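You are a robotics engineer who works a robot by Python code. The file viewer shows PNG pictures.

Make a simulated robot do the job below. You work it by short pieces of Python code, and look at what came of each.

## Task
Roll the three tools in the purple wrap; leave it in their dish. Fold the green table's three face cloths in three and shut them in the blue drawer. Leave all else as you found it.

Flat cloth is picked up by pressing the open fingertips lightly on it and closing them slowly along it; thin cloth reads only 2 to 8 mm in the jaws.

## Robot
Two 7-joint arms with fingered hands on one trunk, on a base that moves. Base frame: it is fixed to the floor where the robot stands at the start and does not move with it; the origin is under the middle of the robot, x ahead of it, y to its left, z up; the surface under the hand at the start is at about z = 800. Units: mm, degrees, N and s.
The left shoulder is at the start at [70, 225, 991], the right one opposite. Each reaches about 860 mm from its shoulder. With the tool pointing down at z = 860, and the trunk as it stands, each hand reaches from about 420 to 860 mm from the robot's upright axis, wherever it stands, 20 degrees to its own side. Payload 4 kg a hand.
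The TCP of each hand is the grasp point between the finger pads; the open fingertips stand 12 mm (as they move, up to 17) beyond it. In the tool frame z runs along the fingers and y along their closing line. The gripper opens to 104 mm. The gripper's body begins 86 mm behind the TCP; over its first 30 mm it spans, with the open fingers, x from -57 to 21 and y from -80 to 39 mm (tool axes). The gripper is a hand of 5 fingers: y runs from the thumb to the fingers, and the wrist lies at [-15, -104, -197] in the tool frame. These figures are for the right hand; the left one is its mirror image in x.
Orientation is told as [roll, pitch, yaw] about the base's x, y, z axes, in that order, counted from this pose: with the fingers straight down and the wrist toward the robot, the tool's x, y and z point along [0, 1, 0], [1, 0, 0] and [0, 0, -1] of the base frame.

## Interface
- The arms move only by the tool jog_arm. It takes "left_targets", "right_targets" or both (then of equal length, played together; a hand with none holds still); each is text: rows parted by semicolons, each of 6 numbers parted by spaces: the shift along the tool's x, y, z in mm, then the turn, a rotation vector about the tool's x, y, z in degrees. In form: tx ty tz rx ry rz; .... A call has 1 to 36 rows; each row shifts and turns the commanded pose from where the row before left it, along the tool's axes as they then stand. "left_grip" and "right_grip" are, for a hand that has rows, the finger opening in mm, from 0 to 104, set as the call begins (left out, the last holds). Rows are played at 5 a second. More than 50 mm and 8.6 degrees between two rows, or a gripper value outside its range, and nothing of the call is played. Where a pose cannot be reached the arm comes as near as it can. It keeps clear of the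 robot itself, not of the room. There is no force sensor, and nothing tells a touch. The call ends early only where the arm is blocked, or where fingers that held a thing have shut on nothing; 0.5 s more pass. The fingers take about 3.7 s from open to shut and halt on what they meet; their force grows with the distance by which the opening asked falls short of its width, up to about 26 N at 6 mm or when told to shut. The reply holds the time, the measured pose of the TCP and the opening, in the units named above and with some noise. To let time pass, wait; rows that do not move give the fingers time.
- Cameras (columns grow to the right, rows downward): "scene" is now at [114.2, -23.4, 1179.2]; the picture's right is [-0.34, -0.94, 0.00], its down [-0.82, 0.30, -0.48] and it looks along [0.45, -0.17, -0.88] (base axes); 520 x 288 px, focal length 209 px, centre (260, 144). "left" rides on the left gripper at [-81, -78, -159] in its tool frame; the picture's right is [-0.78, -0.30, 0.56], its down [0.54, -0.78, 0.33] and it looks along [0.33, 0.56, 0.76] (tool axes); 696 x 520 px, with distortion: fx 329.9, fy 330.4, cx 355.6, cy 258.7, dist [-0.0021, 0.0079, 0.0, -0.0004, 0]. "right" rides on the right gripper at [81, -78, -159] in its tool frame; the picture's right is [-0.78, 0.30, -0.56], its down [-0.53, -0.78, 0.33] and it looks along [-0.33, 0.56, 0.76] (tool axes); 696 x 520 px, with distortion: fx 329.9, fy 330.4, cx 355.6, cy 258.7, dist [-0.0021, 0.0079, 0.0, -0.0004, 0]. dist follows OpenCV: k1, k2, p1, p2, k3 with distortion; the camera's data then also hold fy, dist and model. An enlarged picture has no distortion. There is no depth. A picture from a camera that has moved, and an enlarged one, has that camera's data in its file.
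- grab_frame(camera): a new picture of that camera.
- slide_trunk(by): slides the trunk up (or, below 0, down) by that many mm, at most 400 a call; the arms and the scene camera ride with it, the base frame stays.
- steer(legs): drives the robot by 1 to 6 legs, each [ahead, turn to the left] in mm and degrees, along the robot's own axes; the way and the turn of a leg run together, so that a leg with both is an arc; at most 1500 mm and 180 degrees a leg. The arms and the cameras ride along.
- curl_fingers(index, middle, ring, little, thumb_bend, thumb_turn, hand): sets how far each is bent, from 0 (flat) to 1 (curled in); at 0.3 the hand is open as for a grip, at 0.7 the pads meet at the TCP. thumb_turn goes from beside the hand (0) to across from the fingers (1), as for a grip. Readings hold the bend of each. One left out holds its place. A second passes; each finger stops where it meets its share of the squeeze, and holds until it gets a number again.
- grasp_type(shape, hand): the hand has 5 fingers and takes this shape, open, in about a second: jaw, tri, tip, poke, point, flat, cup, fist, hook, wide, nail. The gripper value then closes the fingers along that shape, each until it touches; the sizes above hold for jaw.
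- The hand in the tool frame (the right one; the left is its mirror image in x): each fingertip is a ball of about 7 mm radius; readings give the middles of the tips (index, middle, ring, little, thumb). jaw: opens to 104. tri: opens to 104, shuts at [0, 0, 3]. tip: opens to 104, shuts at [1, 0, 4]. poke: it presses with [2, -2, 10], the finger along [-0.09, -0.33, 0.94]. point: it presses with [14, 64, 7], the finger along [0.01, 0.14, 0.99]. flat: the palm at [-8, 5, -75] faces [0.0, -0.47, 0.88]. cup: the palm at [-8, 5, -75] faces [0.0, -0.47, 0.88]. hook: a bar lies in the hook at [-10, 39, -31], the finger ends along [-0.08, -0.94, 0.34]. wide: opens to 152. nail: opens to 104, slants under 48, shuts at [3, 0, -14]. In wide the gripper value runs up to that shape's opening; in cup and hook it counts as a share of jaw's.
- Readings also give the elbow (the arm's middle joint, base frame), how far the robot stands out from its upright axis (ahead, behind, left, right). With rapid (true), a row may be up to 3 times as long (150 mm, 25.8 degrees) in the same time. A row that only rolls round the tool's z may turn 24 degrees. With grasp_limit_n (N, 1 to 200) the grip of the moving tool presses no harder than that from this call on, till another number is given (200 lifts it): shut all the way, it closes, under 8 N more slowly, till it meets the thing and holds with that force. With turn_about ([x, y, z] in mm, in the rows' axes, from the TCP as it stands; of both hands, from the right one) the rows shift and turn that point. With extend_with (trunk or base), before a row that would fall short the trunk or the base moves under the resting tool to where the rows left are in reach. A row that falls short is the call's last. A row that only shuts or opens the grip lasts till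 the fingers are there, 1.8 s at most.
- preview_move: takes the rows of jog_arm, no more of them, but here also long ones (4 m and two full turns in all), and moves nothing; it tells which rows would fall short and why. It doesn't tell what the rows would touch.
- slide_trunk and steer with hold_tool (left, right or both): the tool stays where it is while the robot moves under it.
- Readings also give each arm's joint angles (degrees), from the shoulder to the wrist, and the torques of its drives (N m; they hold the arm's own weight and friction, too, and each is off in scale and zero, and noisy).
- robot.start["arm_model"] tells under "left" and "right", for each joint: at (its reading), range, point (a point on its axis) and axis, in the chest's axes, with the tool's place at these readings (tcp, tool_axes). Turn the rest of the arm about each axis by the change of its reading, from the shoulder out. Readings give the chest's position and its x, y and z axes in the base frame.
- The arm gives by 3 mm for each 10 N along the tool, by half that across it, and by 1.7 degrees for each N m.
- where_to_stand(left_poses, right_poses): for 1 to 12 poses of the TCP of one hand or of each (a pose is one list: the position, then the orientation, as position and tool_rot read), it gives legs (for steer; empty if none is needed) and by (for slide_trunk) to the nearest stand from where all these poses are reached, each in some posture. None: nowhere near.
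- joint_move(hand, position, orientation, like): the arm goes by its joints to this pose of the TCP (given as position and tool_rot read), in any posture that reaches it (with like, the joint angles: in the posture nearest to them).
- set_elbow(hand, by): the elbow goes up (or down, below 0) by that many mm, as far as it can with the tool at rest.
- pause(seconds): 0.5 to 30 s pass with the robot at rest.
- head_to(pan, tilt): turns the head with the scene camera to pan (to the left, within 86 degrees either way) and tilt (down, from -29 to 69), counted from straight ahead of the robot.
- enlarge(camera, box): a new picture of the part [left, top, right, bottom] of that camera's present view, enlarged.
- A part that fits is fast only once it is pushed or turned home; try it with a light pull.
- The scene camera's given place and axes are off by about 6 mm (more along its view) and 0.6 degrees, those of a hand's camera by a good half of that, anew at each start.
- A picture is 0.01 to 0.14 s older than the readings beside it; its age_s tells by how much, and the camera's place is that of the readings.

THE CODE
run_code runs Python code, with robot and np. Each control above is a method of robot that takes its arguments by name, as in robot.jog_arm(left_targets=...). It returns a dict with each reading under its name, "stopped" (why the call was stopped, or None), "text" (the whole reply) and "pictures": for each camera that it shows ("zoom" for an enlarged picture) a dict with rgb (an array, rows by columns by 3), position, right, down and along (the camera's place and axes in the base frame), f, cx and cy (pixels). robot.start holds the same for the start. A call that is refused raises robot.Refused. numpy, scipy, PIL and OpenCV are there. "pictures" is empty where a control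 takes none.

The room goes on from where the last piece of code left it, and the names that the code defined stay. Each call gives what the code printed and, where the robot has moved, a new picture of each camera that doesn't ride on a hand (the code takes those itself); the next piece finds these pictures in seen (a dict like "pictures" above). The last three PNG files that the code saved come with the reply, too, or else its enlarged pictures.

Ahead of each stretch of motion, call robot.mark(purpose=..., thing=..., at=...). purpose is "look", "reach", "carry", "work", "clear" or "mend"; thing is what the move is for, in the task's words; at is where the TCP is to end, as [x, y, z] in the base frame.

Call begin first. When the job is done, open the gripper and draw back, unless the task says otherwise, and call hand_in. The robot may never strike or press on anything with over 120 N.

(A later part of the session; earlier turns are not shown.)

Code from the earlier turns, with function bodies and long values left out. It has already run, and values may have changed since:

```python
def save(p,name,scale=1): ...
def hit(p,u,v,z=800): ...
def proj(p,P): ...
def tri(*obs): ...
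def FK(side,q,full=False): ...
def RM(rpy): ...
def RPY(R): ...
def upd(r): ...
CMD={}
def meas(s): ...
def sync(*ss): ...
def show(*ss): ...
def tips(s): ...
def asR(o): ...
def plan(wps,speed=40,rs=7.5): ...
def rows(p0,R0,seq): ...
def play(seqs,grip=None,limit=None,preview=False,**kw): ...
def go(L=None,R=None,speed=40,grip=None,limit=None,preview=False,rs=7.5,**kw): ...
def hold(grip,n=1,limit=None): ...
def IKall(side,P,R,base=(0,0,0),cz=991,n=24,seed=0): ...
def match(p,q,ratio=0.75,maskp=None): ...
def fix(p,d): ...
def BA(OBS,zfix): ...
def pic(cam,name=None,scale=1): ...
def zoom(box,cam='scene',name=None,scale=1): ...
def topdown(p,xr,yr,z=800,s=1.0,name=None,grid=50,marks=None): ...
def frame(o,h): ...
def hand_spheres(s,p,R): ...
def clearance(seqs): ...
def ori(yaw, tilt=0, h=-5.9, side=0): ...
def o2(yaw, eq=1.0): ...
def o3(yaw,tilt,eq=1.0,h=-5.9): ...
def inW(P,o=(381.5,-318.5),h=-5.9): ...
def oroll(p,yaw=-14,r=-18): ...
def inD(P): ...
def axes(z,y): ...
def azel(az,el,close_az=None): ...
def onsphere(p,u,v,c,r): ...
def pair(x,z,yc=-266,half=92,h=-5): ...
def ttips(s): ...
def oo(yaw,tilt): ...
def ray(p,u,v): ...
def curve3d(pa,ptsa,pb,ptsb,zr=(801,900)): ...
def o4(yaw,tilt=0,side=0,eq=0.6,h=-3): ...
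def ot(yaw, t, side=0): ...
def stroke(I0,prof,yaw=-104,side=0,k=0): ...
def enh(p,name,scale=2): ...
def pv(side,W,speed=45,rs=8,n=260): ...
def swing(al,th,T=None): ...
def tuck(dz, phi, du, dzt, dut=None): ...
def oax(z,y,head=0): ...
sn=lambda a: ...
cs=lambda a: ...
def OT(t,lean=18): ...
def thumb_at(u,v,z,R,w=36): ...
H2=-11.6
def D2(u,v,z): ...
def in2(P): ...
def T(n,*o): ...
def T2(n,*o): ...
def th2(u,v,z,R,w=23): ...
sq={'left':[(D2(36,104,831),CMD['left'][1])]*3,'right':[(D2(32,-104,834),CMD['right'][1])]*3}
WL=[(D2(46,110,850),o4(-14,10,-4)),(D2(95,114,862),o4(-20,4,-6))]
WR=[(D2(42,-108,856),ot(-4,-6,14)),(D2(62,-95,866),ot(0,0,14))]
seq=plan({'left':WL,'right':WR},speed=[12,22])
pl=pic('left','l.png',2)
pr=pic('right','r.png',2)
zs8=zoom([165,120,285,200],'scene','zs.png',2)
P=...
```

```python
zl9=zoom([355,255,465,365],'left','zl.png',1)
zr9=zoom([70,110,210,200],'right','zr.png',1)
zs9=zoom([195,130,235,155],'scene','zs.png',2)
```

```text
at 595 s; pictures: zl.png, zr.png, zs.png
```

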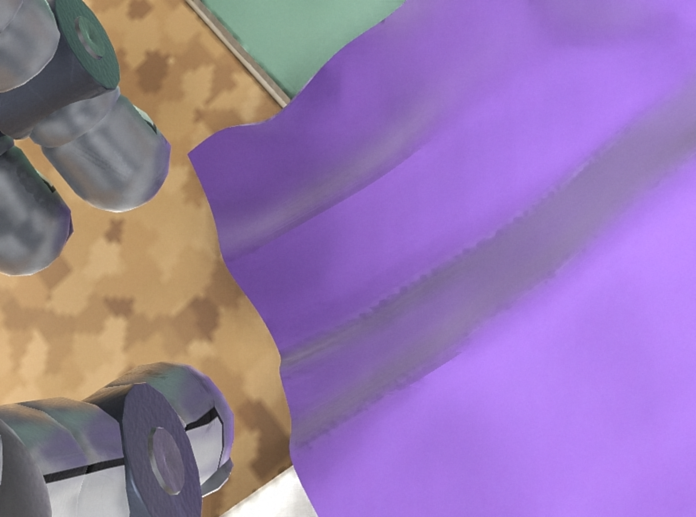

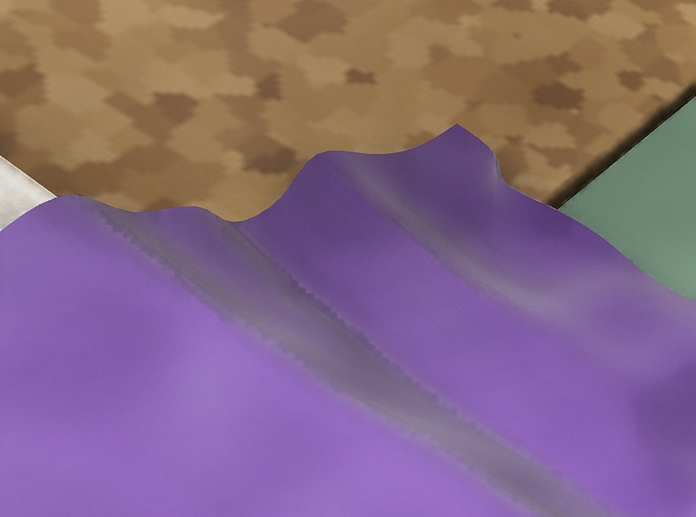

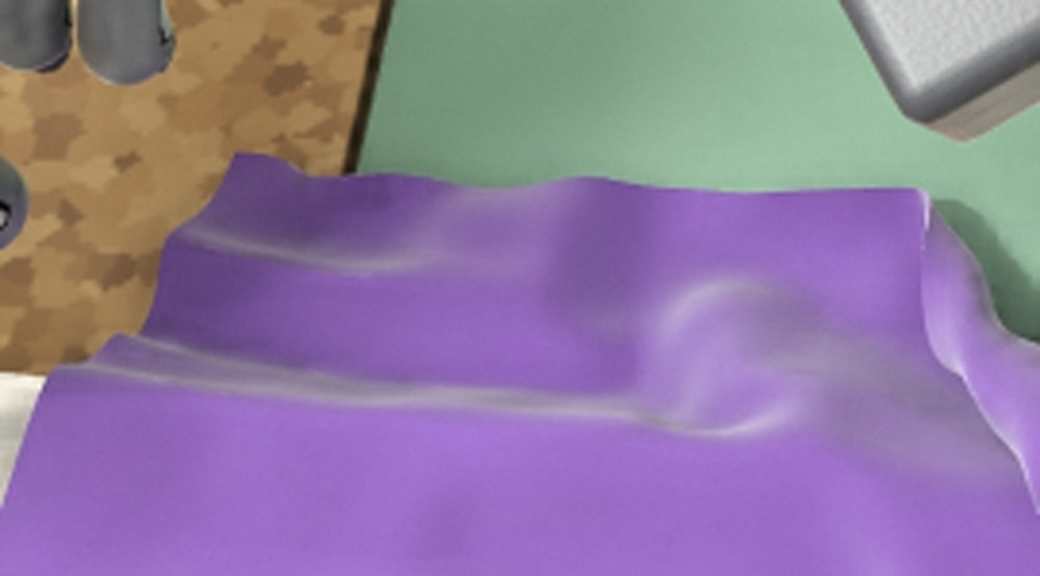

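```python
zlA=zoom([480,140,696,300],'left','zl2.png',1)
zrA=zoom([190,190,350,400],'right','zr2.png',1)
zsA=zoom([215,130,275,175],'scene','zs2.png',2)
```

```text
at 595 s; pictures: zl2.png, zr2.png, zs2.png
```

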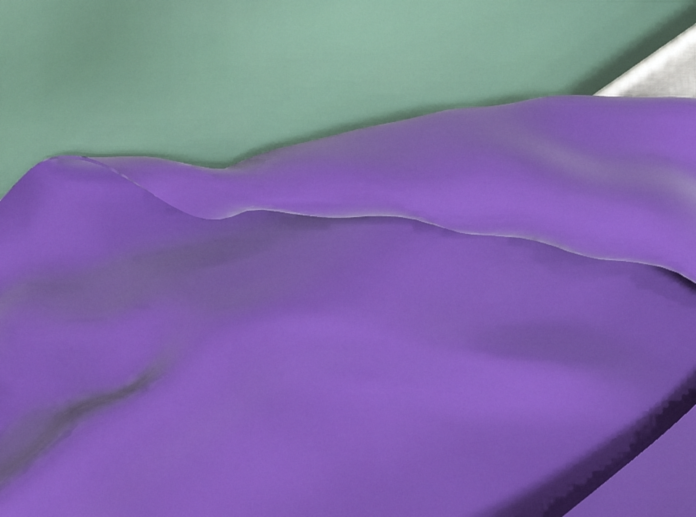

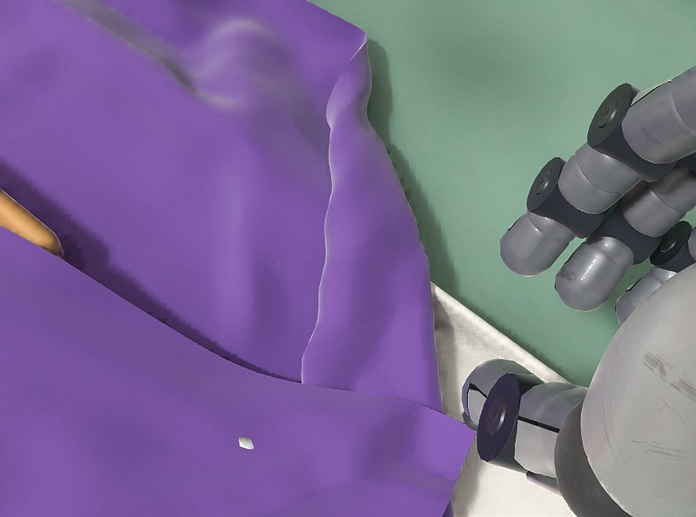

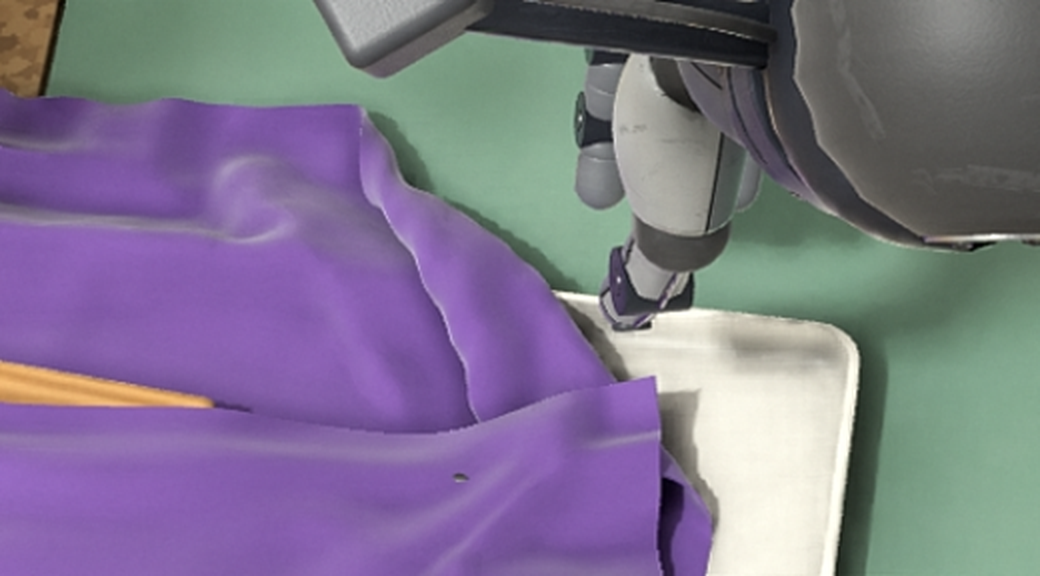

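```python
def C3(pa,a,pb,b,zr=(798,845)):
    import io,contextlib
    with contextlib.redirect_stdout(io.StringIO()) as f_:
        P=curve3d(pa,a,pb,b,zr)
    e=[l.split()[-1] for l in f_.getvalue().strip().split('\n')]
    print([(np.round(in2(p),0).astype(int).tolist(),x) for p,x in zip(P,e)]); return P
T('FL corner',(zl9,188,153),(zr9,457,124),(zs9,118,77))
print('left edge'); C3(zr9,[(420,145),(380,154),(330,151),(300,173),(270,205),(235,221),(195,207),(130,212),(70,196)],zl9,[(188,153),(208,195),(223,262),(255,305),(280,358),(290,410),(291,455),(316,516)])
print('far edge'); C3(zr9,[(480,142),(497,170),(520,193),(560,210),(610,242),(660,283)],zl9,[(188,153),(220,131),(260,122),(290,103),(330,60),(380,25),(405,0)])
print('tri free edge'); C3(zrA,[(360,45),(328,105),(330,150),(327,215),(322,280),(315,330),(302,370)],zlA,[(85,156),(130,180),(170,205),(210,218),(255,209),(330,216),(400,216),(460,232),(530,238),(590,257),(660,265),(696,283)])
print('tri free edge s'); C3(zrA,[(328,105),(330,150),(327,215),(322,280),(315,330),(302,370)],zsA,[(180,55),(180,88),(192,105),(208,133),(221,155),(226,175),(233,185),(236,208)])
print('tri crease'); C3(zrA,[(369,60),(368,110),(390,160),(415,225),(431,290),(440,400)],zsA,[(182,53),(194,68),(204,90),(225,101),(250,118),(274,141),(290,165),(308,189)])
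```

```text
FL corner [624.8 149.6 803.2] [0.5, 0.4, 0.6] [134.8 108.3 803.2]
left edge
[([128, 109, 802], '0.9'), ([122, 111, 802], '0.9'), ([114, 112, 806], '0.2'), ([109, 112, 806], '0.9'), ([103, 112, 802], '0.9'), ([98, 113, 802], '0.9'), ([92, 112, 808], '1.0'), ([85, 115, 810], '0.6'), ([78, 116, 816], '1.2')]
far edge
[([128, 96, 812], '0.5'), ([129, 94, 808], '2.9'), ([134, 96, 798], '2.3'), ([131, 84, 806], '0.7'), ([131, 74, 806], '0.8'), ([135, 68, 800], '0.0')]
tri free edge
[([125, -8, 819], '0.9'), ([102, -14, 818], '0.5'), ([88, -25, 822], '0.8'), ([71, -37, 822], '1.2'), ([57, -47, 820], '0.8'), ([45, -54, 819], '0.8'), ([38, -57, 806], '44.9')]
tri free edge s
[([99, -16, 824], '0.2'), ([89, -25, 821], '0.1'), ([72, -37, 821], '0.2'), ([63, -45, 803], '0.1'), ([51, -52, 798], '0.8'), ([36, -57, 814], '2.4')]
tri crease
[([120, -15, 824], '0.2'), ([111, -23, 813], '0.2'), ([96, -40, 824], '0.1'), ([81, -58, 830], '0.1'), ([68, -72, 830], '0.0'), ([46, -90, 830], '0.1')]
at 595 s; pictures: none, as the robot has not moved
```

```python
OLv=oax((sn(6),0,-cs(6)),(0,-1,0),H2)
for yaw,t,side in [(-45,26,-8),(-45,20,-8),(-35,26,-8),(-35,26,0),(-55,26,0)]:
    R_=ot(yaw,t,side)
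    W=[th2(44,-37,835,R_,16),th2(45,-38,814,R_,16),th2(58,-53,814,R_,16)]
    print(yaw,t,side,clearance({'left':[(D2(112,85,850),OLv)],'right':[W[1]]}),end=' '); pv('right',W,n=0)
```

```text
-45 26 -8 [29] 9 right hand would fall short: row 8 (row 8: the arm would meet the robot's body; short by 6.0 mm and 7.0 degrees; no clear posture reaches the last pose from here; it does with the tool turned by [11.0
-45 20 -8 [22] 8 right hand would fall short: row 7 (row 7: the arm would meet the robot's body; short by 4.0 mm and 4.0 degrees; the last pose is in reach with the trunk moved by -100.0 mm; with extend_with the robot
-35 26 -8 [42] 8 every row is in reach
-35 26 0 [51] 7 every row is in reach
-55 26 0 [23] 9 right hand would fall short: row 8 (row 8: the arm would meet the robot's body; short by 6.0 mm and 8.0 degrees; no clear posture reaches the last pose from here; it does with the tool turned by [12.0
at 595 s; pictures: scene
```

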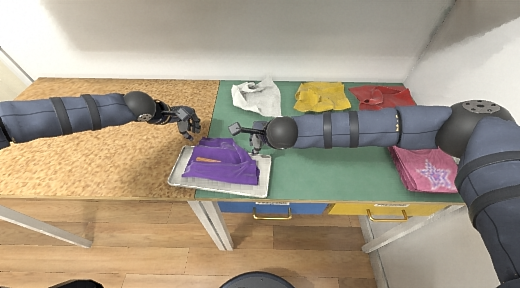

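```python
RS=ot(-35,26,-4)
WR=[th2(46,-48,845,ot(-22,18,2),16),th2(44,-38,828,RS,16),th2(45,-39,814.5,RS,16)]
OLw=o4(-40,0,-10)
WL=[(D2(110,135,858),o4(-32,2,-9)),(D2(116,140,852),OLw),(D2(116,140,852),OLw)]
seq=plan({'left':WL,'right':WR},speed=[20,12,6]); print(clearance(seq))
robot.mark(purpose='reach',thing='purple wrap',at=WR[-1][0].tolist())
if min(clearance(seq))>5:
    play(seq,grip={'right':16})
show('left','right'); print([np.round(in2(t),1) for t in tips('right')])
zrA=zoom([220,240,400,400],'right','zr.png',1)
zlA=zoom([480,120,696,300],'left','zl.png',1)
```

```text
[61, 48, 39, 34, 27, 23, 25, 29, 34]
left pos [613.  185.8 851.5] rot [-8.0, -6.8, -39.1] err [ 0.2  1.3 -0.5] w 20.5 elbow [303.0, 450.0, 1160.0] q [79.5, 61.9, -104.8, 87.5, 106.5, -23.4, -16.1]
right pos [518.   16.7 823.8] rot [-4.1, -26.0, -34.9] err [ 0.3  0.4 -0.2] w 15.7 elbow [305.0, -169.0, 1055.0] q [63.7, -18.4, -107.4, 65.3, -164.0, 106.7, -64.1]
t 597.8 stopped None
[array([ 72.6, -44. , 826.1]), array([ 66. , -59.4, 826.9]), array([ 58.2, -73.9, 832.4]), array([ 48.9, -85.1, 844.8]), array([ 45.4, -38.7, 814. ])]
at 598 s; pictures: scene, zr.png, zl.png
```

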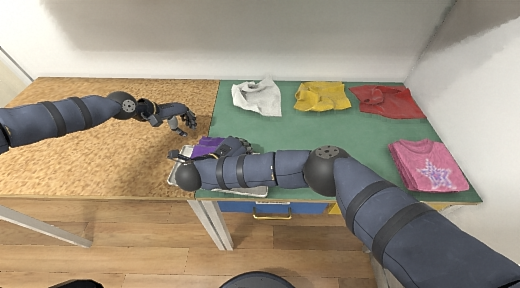

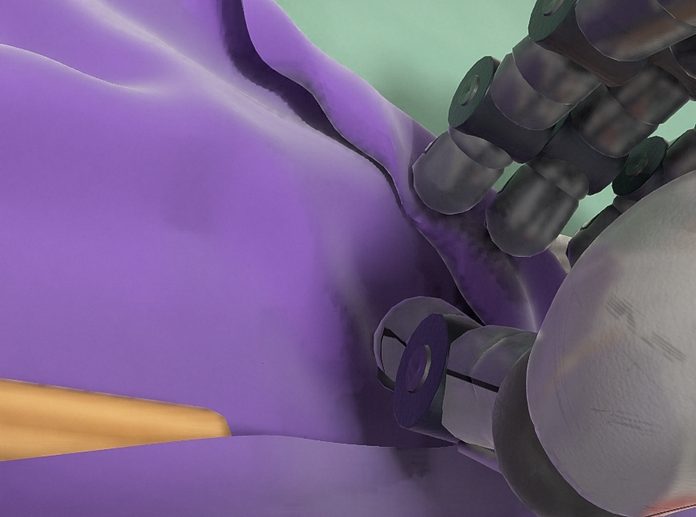

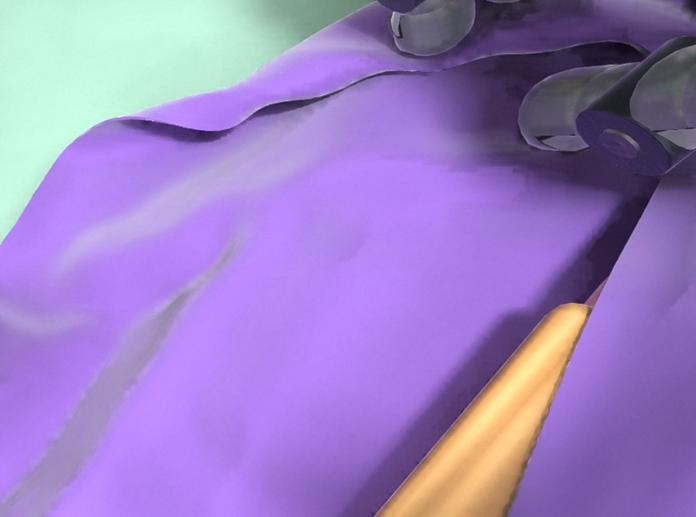

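```python
C3(zrA,[(335,128),(375,162),(400,200),(420,233),(445,268),(465,300),(483,323)],zlA,[(225,130),(265,106),(320,95),(375,73),(430,70),(490,56),(550,50),(600,43),(635,47),(648,56)])
print(np.round(in2(zrA['position'])),np.round(in2(zlA['position'])))
```

```text
[([91, -34, 811], '0.7'), ([84, -41, 812], '0.4'), ([74, -43, 814], '0.5'), ([70, -48, 812], '0.4'), ([64, -53, 812], '0.5'), ([57, -56, 812], '0.3'), ([52, -57, 813], '0.9')]
[-30.  89. 924.] [   1.  135. 1009.]
at 598 s; pictures: none, as the robot has not moved
```

```python
RS=ot(-33,31,-3)
WR=[th2(47,-42,813.6,RS,16),th2(56,-56,813.6,RS,16),th2(58,-61,817,RS,16),th2(60,-63,828,ot(-33,26,-3),16)]
seq=plan({'right':WR},speed=[5,6,4,6],rs=3); print(clearance(seq)); pv('right',WR)
play(seq)
show('right'); print([np.round(in2(t),1) for t in tips('right')])
zrA=zoom([220,240,400,400],'right','zr.png',1)
zlA=zoom([480,80,696,260],'left','zl.png',1)
```

```text
[42, 49, 51, 52, 53, 53, 52, 45, 36]
3 every row is in reach
right pos [528.   -9.3 837.3] rot [-3.0, -25.9, -32.9] err [ 0.2  0.6 -0.2] w 16.4 elbow [318.0, -205.0, 1069.0] q [67.4, -12.3, -107.7, 73.6, -163.0, 105.5, -63.5]
t 600.0 stopped None
[array([ 87.6, -66.9, 839.6]), array([ 81.6, -82.5, 840.2]), array([ 74.6, -97.4, 845.4]), array([  65.6, -109.2,  857.6]), array([ 60.3, -62.5, 827.5])]
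at 600 s; pictures: scene, zr.png, zl.png
```

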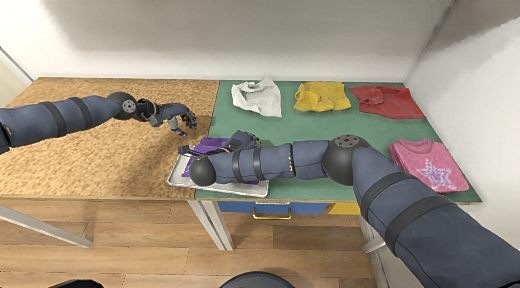

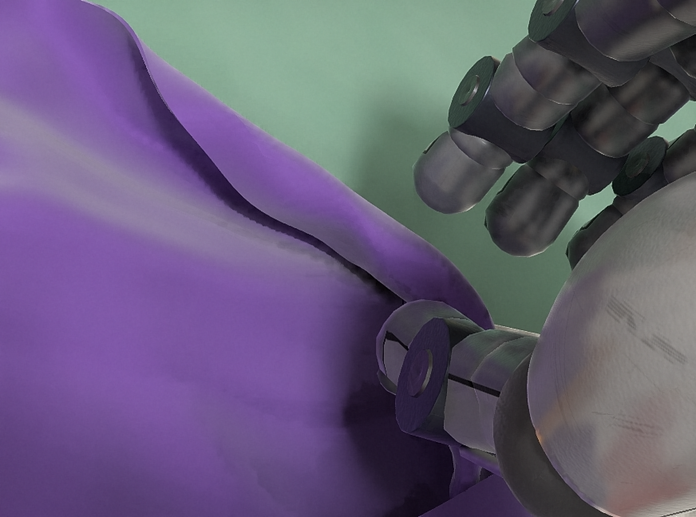

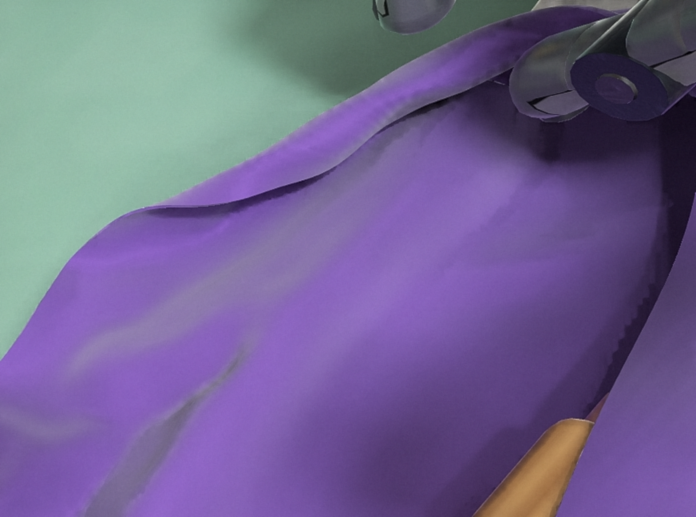

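```python
robot.mark(purpose='mend',thing='purple wrap',at=D2(60,-105,862).tolist())
go(R=[(D2(66,-72,852),ot(-26,18,0)),(D2(60,-108,862),ot(-8,4,10))],speed=[12,20])
show('right')
zrA=zoom([180,190,380,420],'right','zr.png',1)
zlA=zoom([480,60,696,260],'left','zl.png',1)
zsA=zoom([215,130,275,175],'scene','zs.png',2)
```

```text
right pos [508.3 -47.  862.2] rot [10.2, -4.2, -7.9] err [0.2 0.2 0.2] w 16.4 elbow [312.0, -372.0, 1122.0] q [77.2, 16.9, -103.0, 102.8, -149.7, 70.5, -76.5]
t 601.7 stopped None
at 602 s; pictures: scene, zr.png, zl.png, zs.png
```

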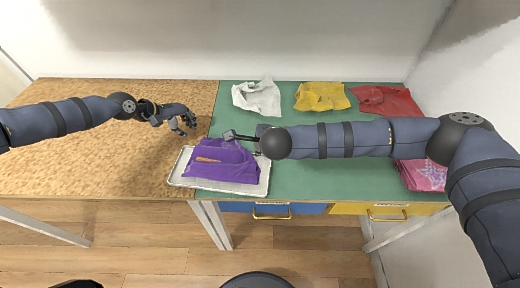

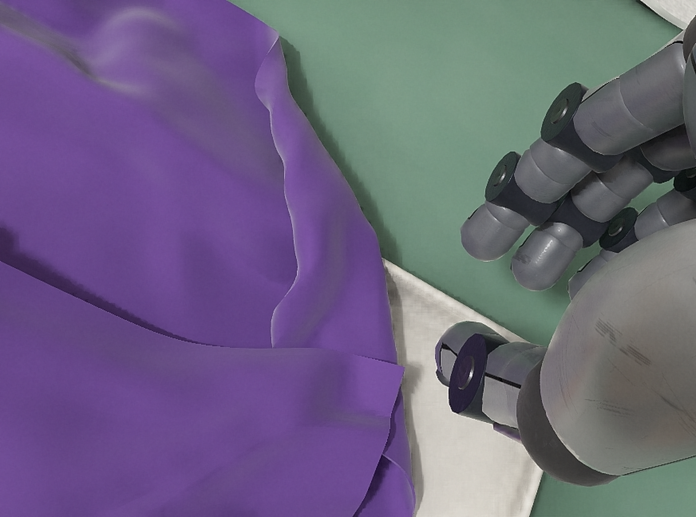

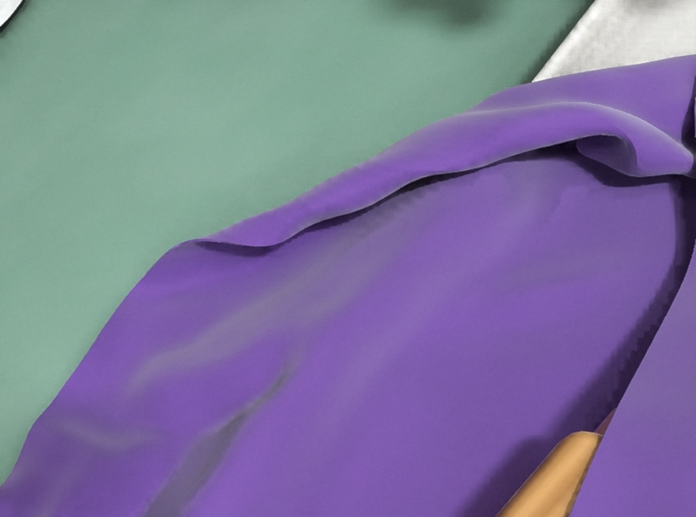

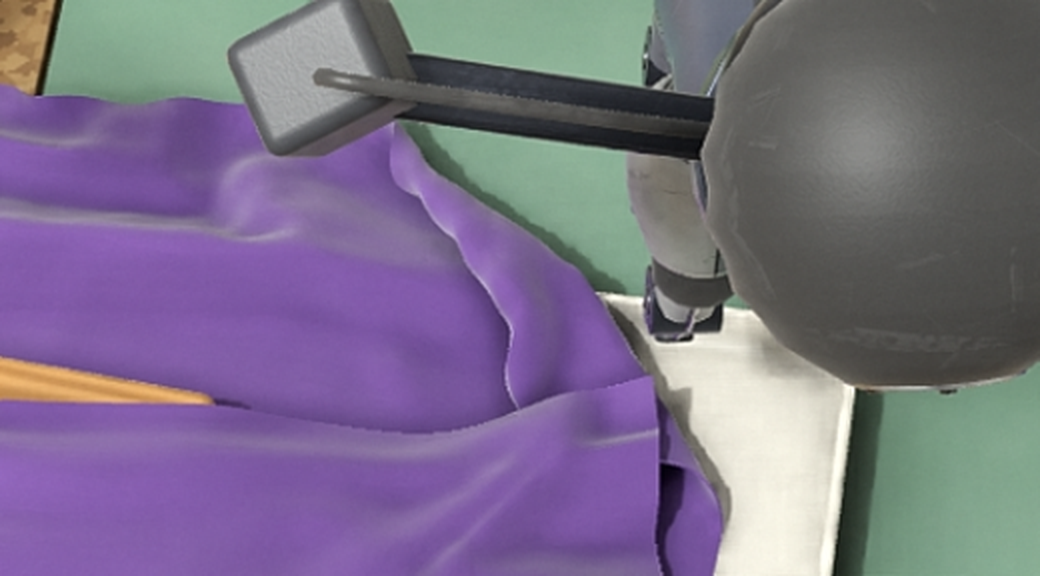

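```python
print('edge'); C3(zrA,[(272,112),(283,160),(287,205),(296,245),(297,275),(285,295),(273,315),(272,340)],zlA,[(270,247),(310,226),(370,205),(420,178),(470,170),(520,153),(575,139),(605,134),(632,141),(638,160),(640,174),(680,174),(692,165)])
print('edge s'); C3(zrA,[(283,160),(287,205),(296,245),(297,275),(285,295),(273,315),(272,340)],zsA,[(210,100),(228,120),(233,133),(245,149),(254,163),(256,173),(252,186),(256,200),(260,206)])
print('ridge'); C3(zrA,[(328,240),(330,270),(320,300),(305,330)],zlA,[(440,128),(480,113),(530,104),(570,102),(610,108),(650,125),(690,148)])
print('ridge s'); C3(zrA,[(328,240),(330,270),(320,300),(305,330)],zsA,[(255,130),(268,150),(276,170),(276,195)])
print('crease'); C3(zrA,[(320,140),(350,190),(378,240),(388,310),(397,362)],zsA,[(210,80),(235,98),(262,115),(290,137),(305,160),(323,187)])
print('inner edge'); C3(zrA,[(150,330),(200,344),(260,348),(330,351),(403,366)],zsA,[(130,205),(170,213),(210,217),(240,212),(262,205),(290,195),(326,188)])
```

```text
edge
[([100, -31, 818], '0.9'), ([84, -43, 824], '0.5'), ([72, -51, 824], '0.6'), ([62, -59, 824], '0.2'), ([55, -64, 824], '0.5'), ([50, -64, 821], '0.4'), ([46, -64, 814], '0.3'), ([40, -67, 814], '3.1')]
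edge s
[([87, -42, 818], '0.1'), ([82, -50, 804], '0.1'), ([73, -59, 801], '1.2'), ([52, -64, 832], '0.3'), ([49, -64, 822], '0.2'), ([43, -64, 822], '0.0'), ([33, -67, 834], '0.0')]
ridge
[([66, -66, 830], '0.7'), ([61, -71, 825], '0.7'), ([53, -73, 821], '0.9'), ([46, -74, 816], '0.7')]
ridge s
[([73, -66, 814], '0.0'), ([61, -71, 824], '0.1'), ([58, -73, 810], '0.0'), ([49, -74, 808], '1.9')]
crease
[([102, -48, 814], '0.1'), ([86, -64, 824], '0.1'), ([76, -79, 824], '0.8'), ([62, -92, 816], '0.0'), ([48, -100, 822], '1.2')]
inner edge
[([28, -40, 814], '0.4'), ([30, -52, 814], '0.4'), ([37, -66, 814], '0.2'), ([43, -82, 818], '0.5'), ([48, -102, 822], '0.4')]
at 602 s; pictures: none, as the robot has not moved
```

```python
RS=ot(-33,31,-3)
WR=[th2(48,-56,842,ot(-26,24,0),16),th2(52,-44,828,RS,16),th2(54,-46,814.5,RS,16),th2(56.5,-62,814,RS,16)]
seq=plan({'right':WR},speed=[22,12,6,6]); print(clearance(seq)); pv('right',WR)
robot.mark(purpose='reach',thing='purple wrap',at=WR[-1][0].tolist())
play(seq)
show('right'); print([np.round(in2(t),1) for t in tips('right')])
zrA=zoom([220,240,400,400],'right','zr.png',1)
zlA=zoom([520,60,696,200],'left','zl.png',1)
```

```text
[107, 82, 61, 46, 36, 39, 44, 48, 50, 52, 56]
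6 every row is in reach
right pos [523.4  -7.3 824.5] rot [-2.7, -31.0, -33.3] err [-0.4  0.4 -0.1] w 16.6 elbow [313.0, -189.0, 1062.0] q [66.3, -15.1, -112.9, 70.7, -164.6, 106.9, -59.5]
t 604.2 stopped None
[array([ 82.4, -65.8, 828.2]), array([ 76.4, -81.4, 828.7]), array([ 68.8, -96.2, 833.7]), array([  58.7, -107.5,  845.4]), array([ 56.2, -61.7, 813.7])]
at 604 s; pictures: scene, zr.png, zl.png
```

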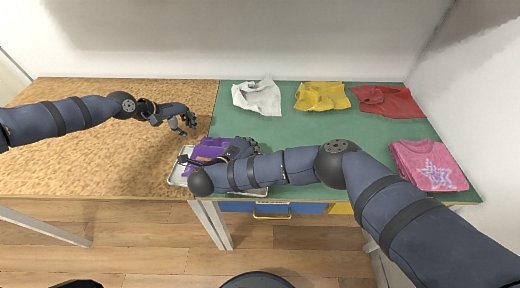

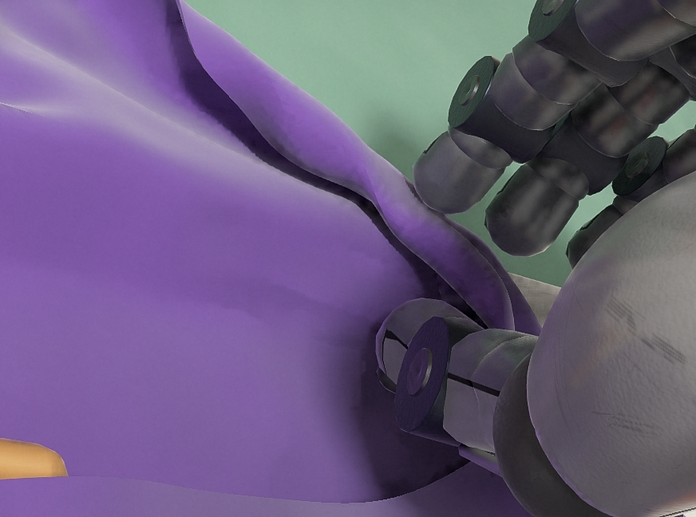

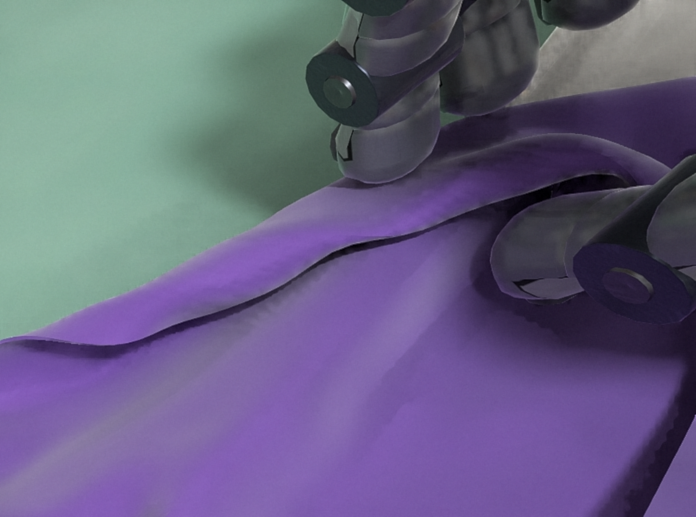

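```python
WR=[th2(57,-71,815,RS,16),th2(57,-73,820,ot(-34,27,-3),16)]
go(R=WR,speed=[5,4],rs=3)
show('right'); print([np.round(in2(t),1) for t in tips('right')])
zrA=zoom([240,240,420,400],'right','zr.png',1)
zlA=zoom([540,50,696,180],'left','zl.png',1)
```

```text
right pos [522.6 -19.1 829.9] rot [-2.8, -27.2, -34.3] err [0.  0.1 0.2] w 13.9 elbow [317.0, -208.0, 1065.0] q [66.7, -11.7, -109.3, 74.2, -163.4, 106.8, -61.3]
t 605.3 stopped None
[array([ 84.3, -77.9, 832.6]), array([ 77.9, -93.4, 833.1]), array([  70.4, -108.2,  838.2]), array([  60.9, -119.5,  850.3]), array([ 56.6, -73.5, 819.1])]
at 605 s; pictures: scene, zr.png, zl.png
```

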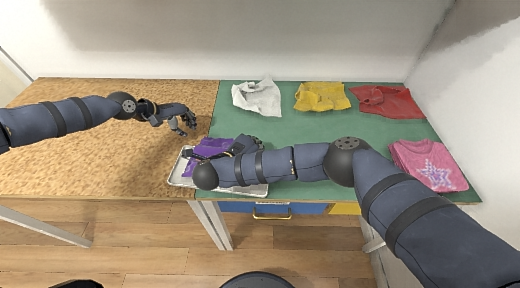

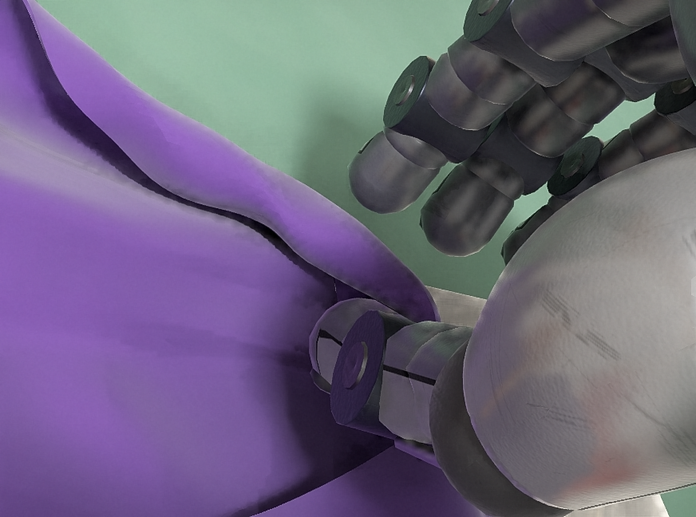

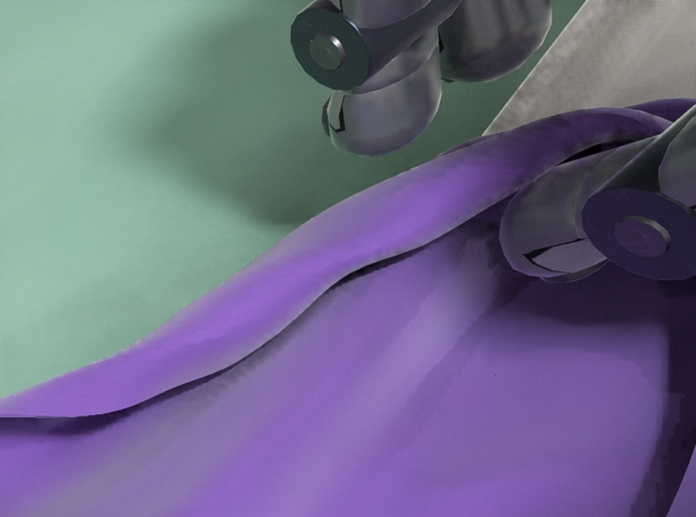

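```python
Rc=ot(-35,22,-3); p1=D2(66,-81,831)
sq=plan({'right':[(p1,Rc)]},speed=2.5,rs=2)['right']; sq+= [sq[-1]]*6
play({'right':sq},grip={'right':0},limit=14)
show('right'); t=np.array(ttips('right')); print(t,np.linalg.norm(t[0]-t[4]).round(1))
zrA=zoom([240,240,420,400],'right','zr.png',1)
zlA=zoom([540,50,696,180],'left','zl.png',1)
```

```text
right pos [519.9 -21.8 830.8] rot [-2.7, -22.2, -35.0] err [ 0.5  0.2 -0.2] w 0.0 elbow [316.0, -221.0, 1059.0] q [65.7, -9.3, -104.2, 76.4, -162.9, 106.4, -64.3]
t 607.4 stopped None
[[  4.9   6.4   3.9]
 [-10.7   5.1   5.1]
 [-28.2  -1.3   0.6]
 [-42.    1.5 -11.9]
 [ -2.4  -3.    4.2]] 11.9
at 608 s; pictures: scene, zr.png, zl.png
```

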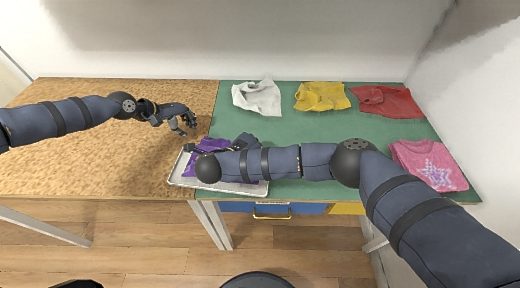

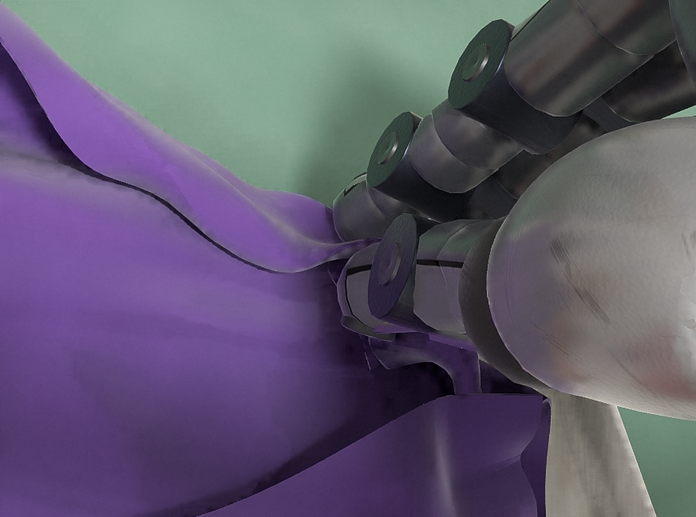

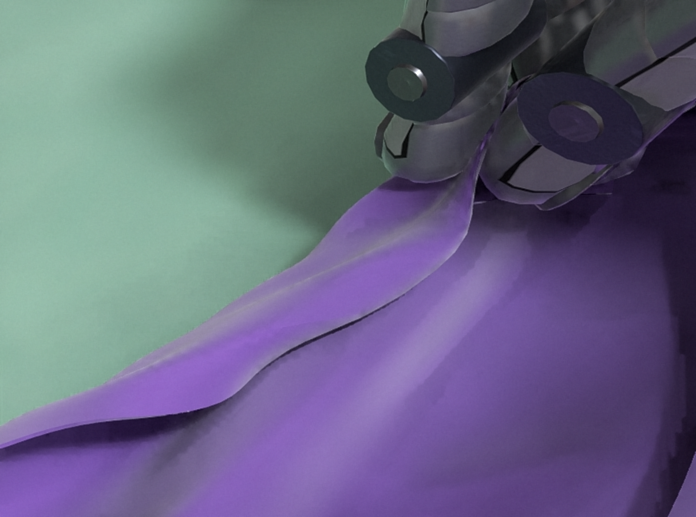

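```python
WR=[(D2(80,-88,846),ot(-28,14,2)),(D2(108,-100,852),ot(-12,4,10))]
robot.mark(purpose='work',thing='purple wrap',at=WR[-1][0].tolist())
go(R=WR,speed=9,rs=5)
show('right')
pl=pic('left','l.png',1); pr=pic('right','r.png',2); zs8=zoom([165,120,285,200],'scene','zs.png',2)
```

```text
right pos [557.  -48.6 852.7] rot [10.0, -4.2, -11.8] err [0.3 0.4 0.7] w 0.0 elbow [319.0, -351.0, 1117.0] q [76.8, 13.0, -101.9, 91.2, -147.4, 67.3, -78.8]
t 609.5 stopped None
at 610 s; pictures: scene, l.png, r.png, zs.png
```

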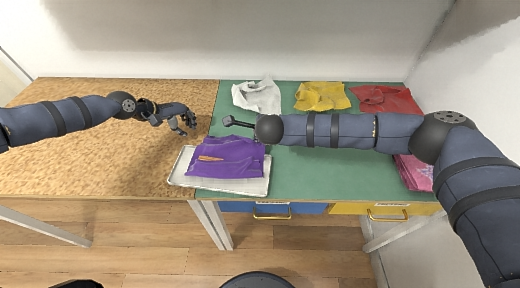

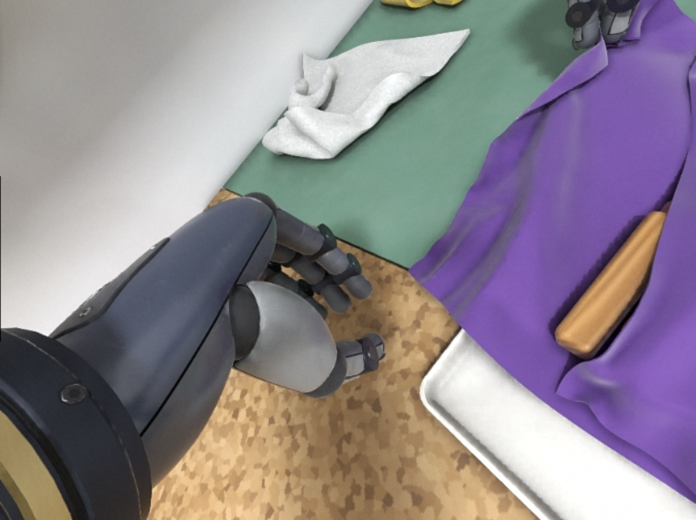

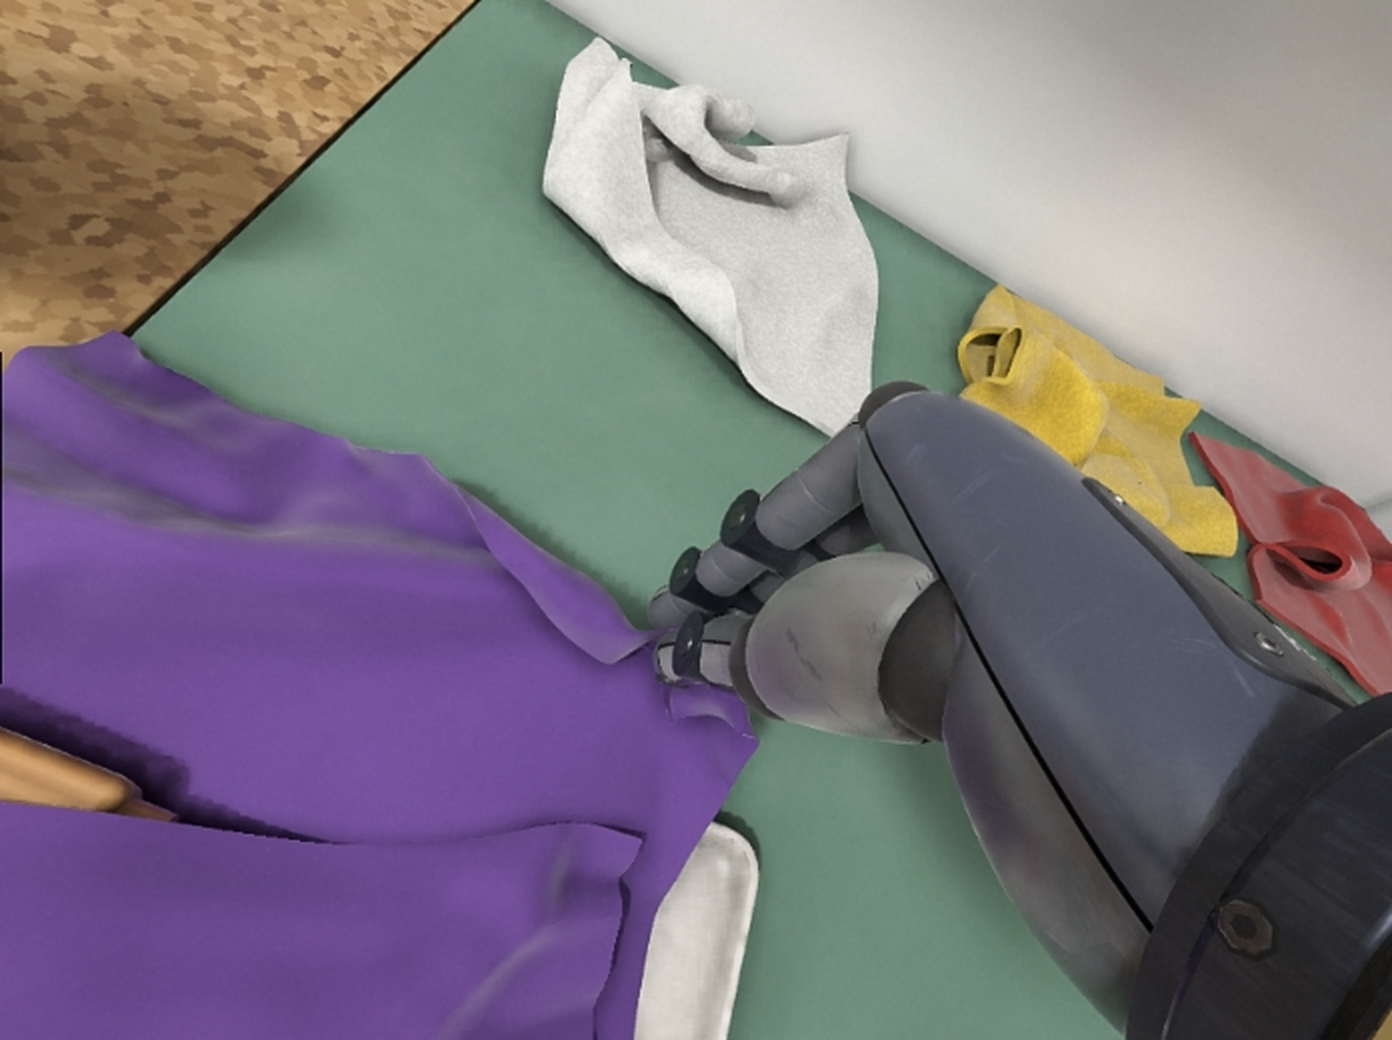

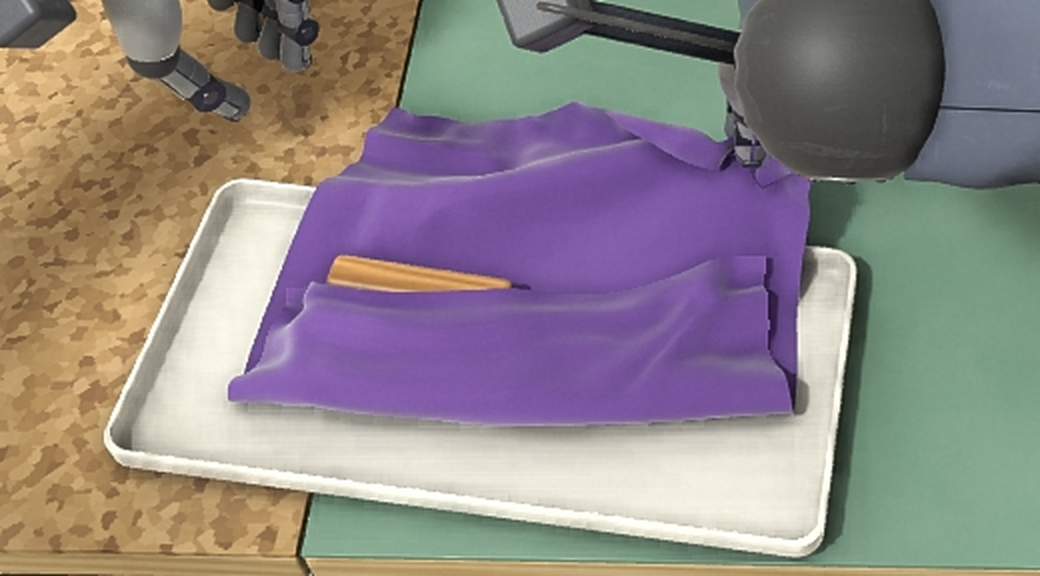

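```python
zl9=zoom([395,170,535,345],'left','zl.png',1)
zr9=zoom([0,140,190,280],'right','zr.png',1)
zs9=zoom([198,128,238,152],'scene','zs.png',2)
print(np.round(in2(zl9['position'])),np.round(in2(zr9['position'])))
```

```text
[   1.  135. 1009.] [  22.  -50. 1011.]
at 610 s; pictures: zl.png, zr.png, zs.png
```

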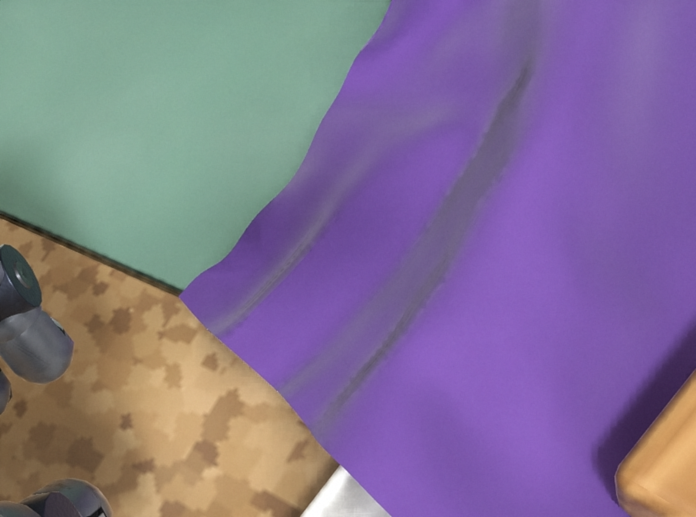

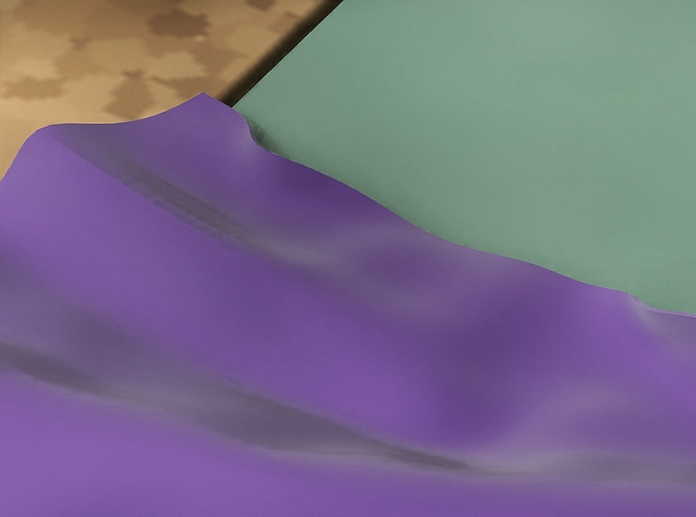

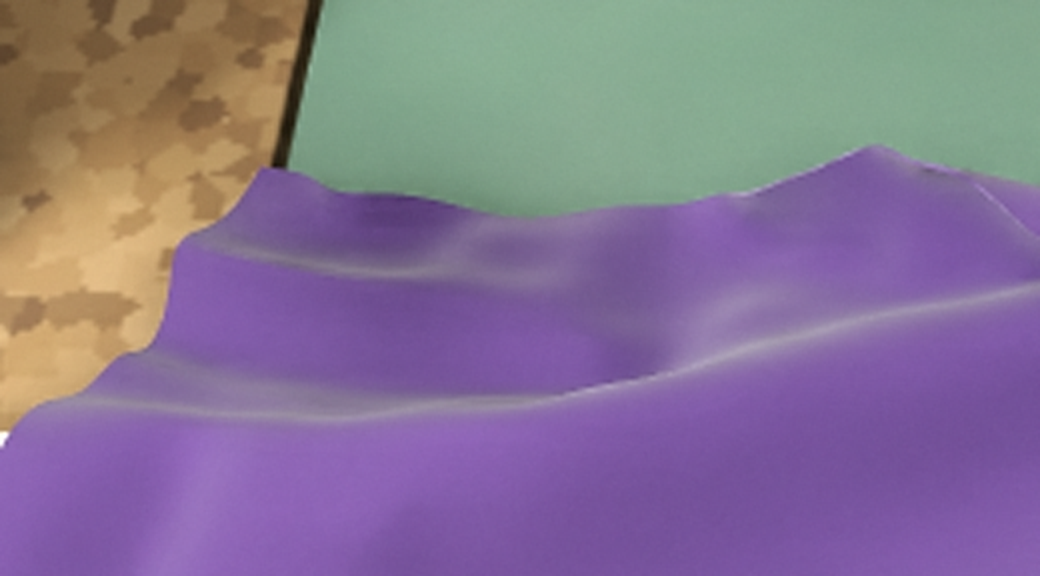

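```python
T('FL corner',(zl9,180,297),(zr9,203,92),(zs9,131,84))
T('ridge L',(zl9,218,337),(zr9,50,126),(zs9,93,120))
print('far edge'); C3(zr9,[(240,114),(262,145),(300,163),(360,195),(430,233),(500,256),(620,292)],zl9,[(180,297),(200,273),(228,256),(250,222),(288,185),(310,140),(340,90),(360,50),(388,5)])
print('ridge'); C3(zr9,[(100,160),(160,200),(230,240),(300,270)],zl9,[(218,337),(260,292),(300,248),(335,200),(370,150)])
print(np.round(in2(hit(zl9,340,464,817))),np.round(in2(hit(zl9,275,388,803))))
```

```text
FL corner [629.7 133.  802.3] [0.6, 0.8, 0.7] [142.9  93.  802.3]
ridge L [610.6 141.7 808.6] [1.0, 1.0, 0.6] [122.4  97.7 808.6]
far edge
[([139, 83, 807], '0.5'), ([115, 54, 844], '0.2'), ([122, 56, 832], '0.4'), ([131, 57, 814], '0.8'), ([139, 52, 800], '6.7'), ([142, 43, 798], '7.6'), ([146, 23, 798], '4.5')]
ridge
[([113, 79, 823], '0.5'), ([102, 56, 844], '0.2'), ([105, 52, 836], '8.2'), ([109, 48, 827], '10.5')]
[ 78. 107. 817.] [107.  99. 803.]
at 610 s; pictures: none, as the robot has not moved
```

```python
OLp=o4(-15,0,-1,eq=1.2)
W=[(D2(118,88,840),OLp),(D2(118,79,822),OLp),(D2(118,79,812.2),OLp)]
seq=plan({'left':W},speed=[20,12,5]); print(clearance(seq))
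robot.mark(purpose='reach',thing='purple wrap',at=W[-1][0].tolist())
if min(clearance(seq))>0: play(seq,grip={'left':28})
show('left'); print([np.round(in2(t),1) for t in tips('left')])
zl9=zoom([290,240,470,400],'left','zl.png',1)
zr9=zoom([0,120,190,280],'right','zr.png',1)
```

```text
[82, 49, 21, 1, 0, 2, 5, 7]
left pos [613.1 185.2 851.9] rot [-8.0, -6.8, -39.0] err [ 0.3  0.7 -0.1] w 20.5 elbow [303.0, 450.0, 1159.0] q [79.6, 61.9, -104.8, 87.5, 106.4, -23.5, -16.0]
t 609.5 stopped None
[array([128.8, 128.2, 851.8]), array([136.8, 142.2, 847.7]), array([144.4, 156.7, 849.5]), array([152.3, 170.8, 861.6]), array([100.2, 148.3, 846.2])]
at 610 s; pictures: zl.png, zr.png
```

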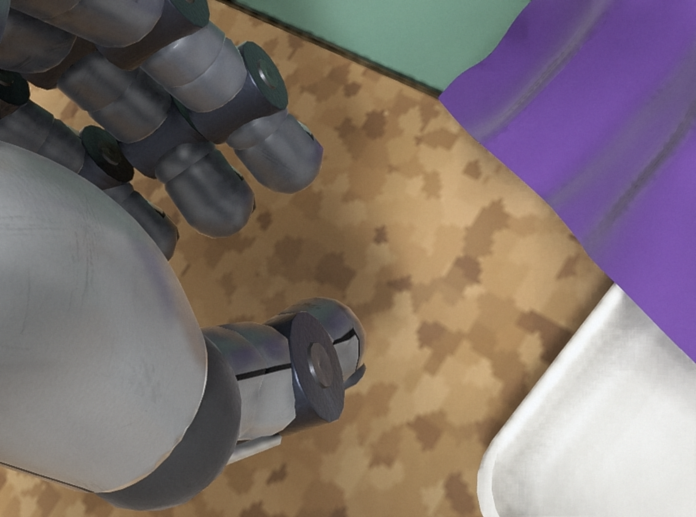

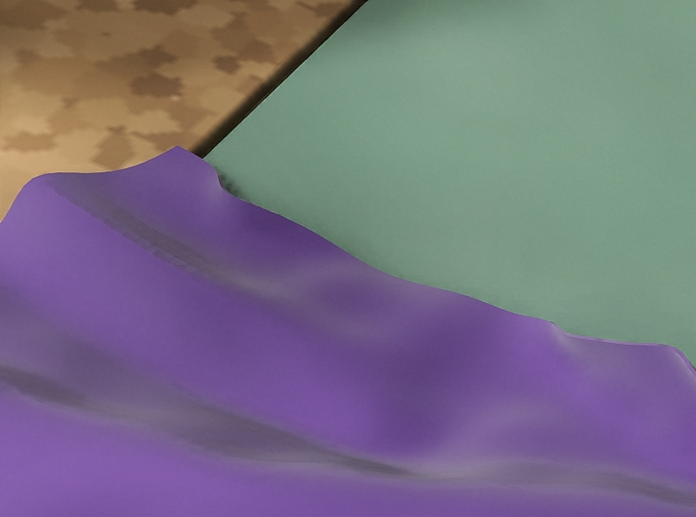

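```python
ORq=ot(0,2,24); pR=D2(106,-97,852)
WR=[(pR,ORq)]*3
seq=plan({'left':W,'right':WR},speed=[16,12,5],rs=6); print(clearance(seq))
if min(clearance(seq))>10: play(seq,grip={'left':28})
show('left','right'); print([np.round(in2(t),1) for t in tips('left')])
zl9=zoom([290,240,470,400],'left','zl.png',1)
zr9=zoom([0,100,220,280],'right','zr.png',1)
```

```text
[100, 85, 73, 64, 59, 55, 56, 59, 60]
left pos [603.1 124.8 813. ] rot [-1.0, -1.3, -15.0] err [0.6 0.5 0.8] w 27.5 elbow [346.0, 402.1, 1144.0] q [78.3, 50.3, -107.7, 97.0, 38.7, -42.2, 69.9]
right pos [555.4 -46.  852.2] rot [24.0, -2.0, -0.1] err [ 0.  -0.3  0.2] w 0.0 elbow [296.0, -398.0, 1109.0] q [74.5, 22.1, -100.2, 91.9, -143.5, 42.8, -87.4]
t 611.7 stopped None
[array([138.3,  73.1, 810.1]), array([139.8,  89.6, 808.9]), array([142.1, 106.1, 811.9]), array([143.5, 120.1, 826.2]), array([ 96.3,  80.7, 809.3])]
at 612 s; pictures: scene, zl.png, zr.png
```

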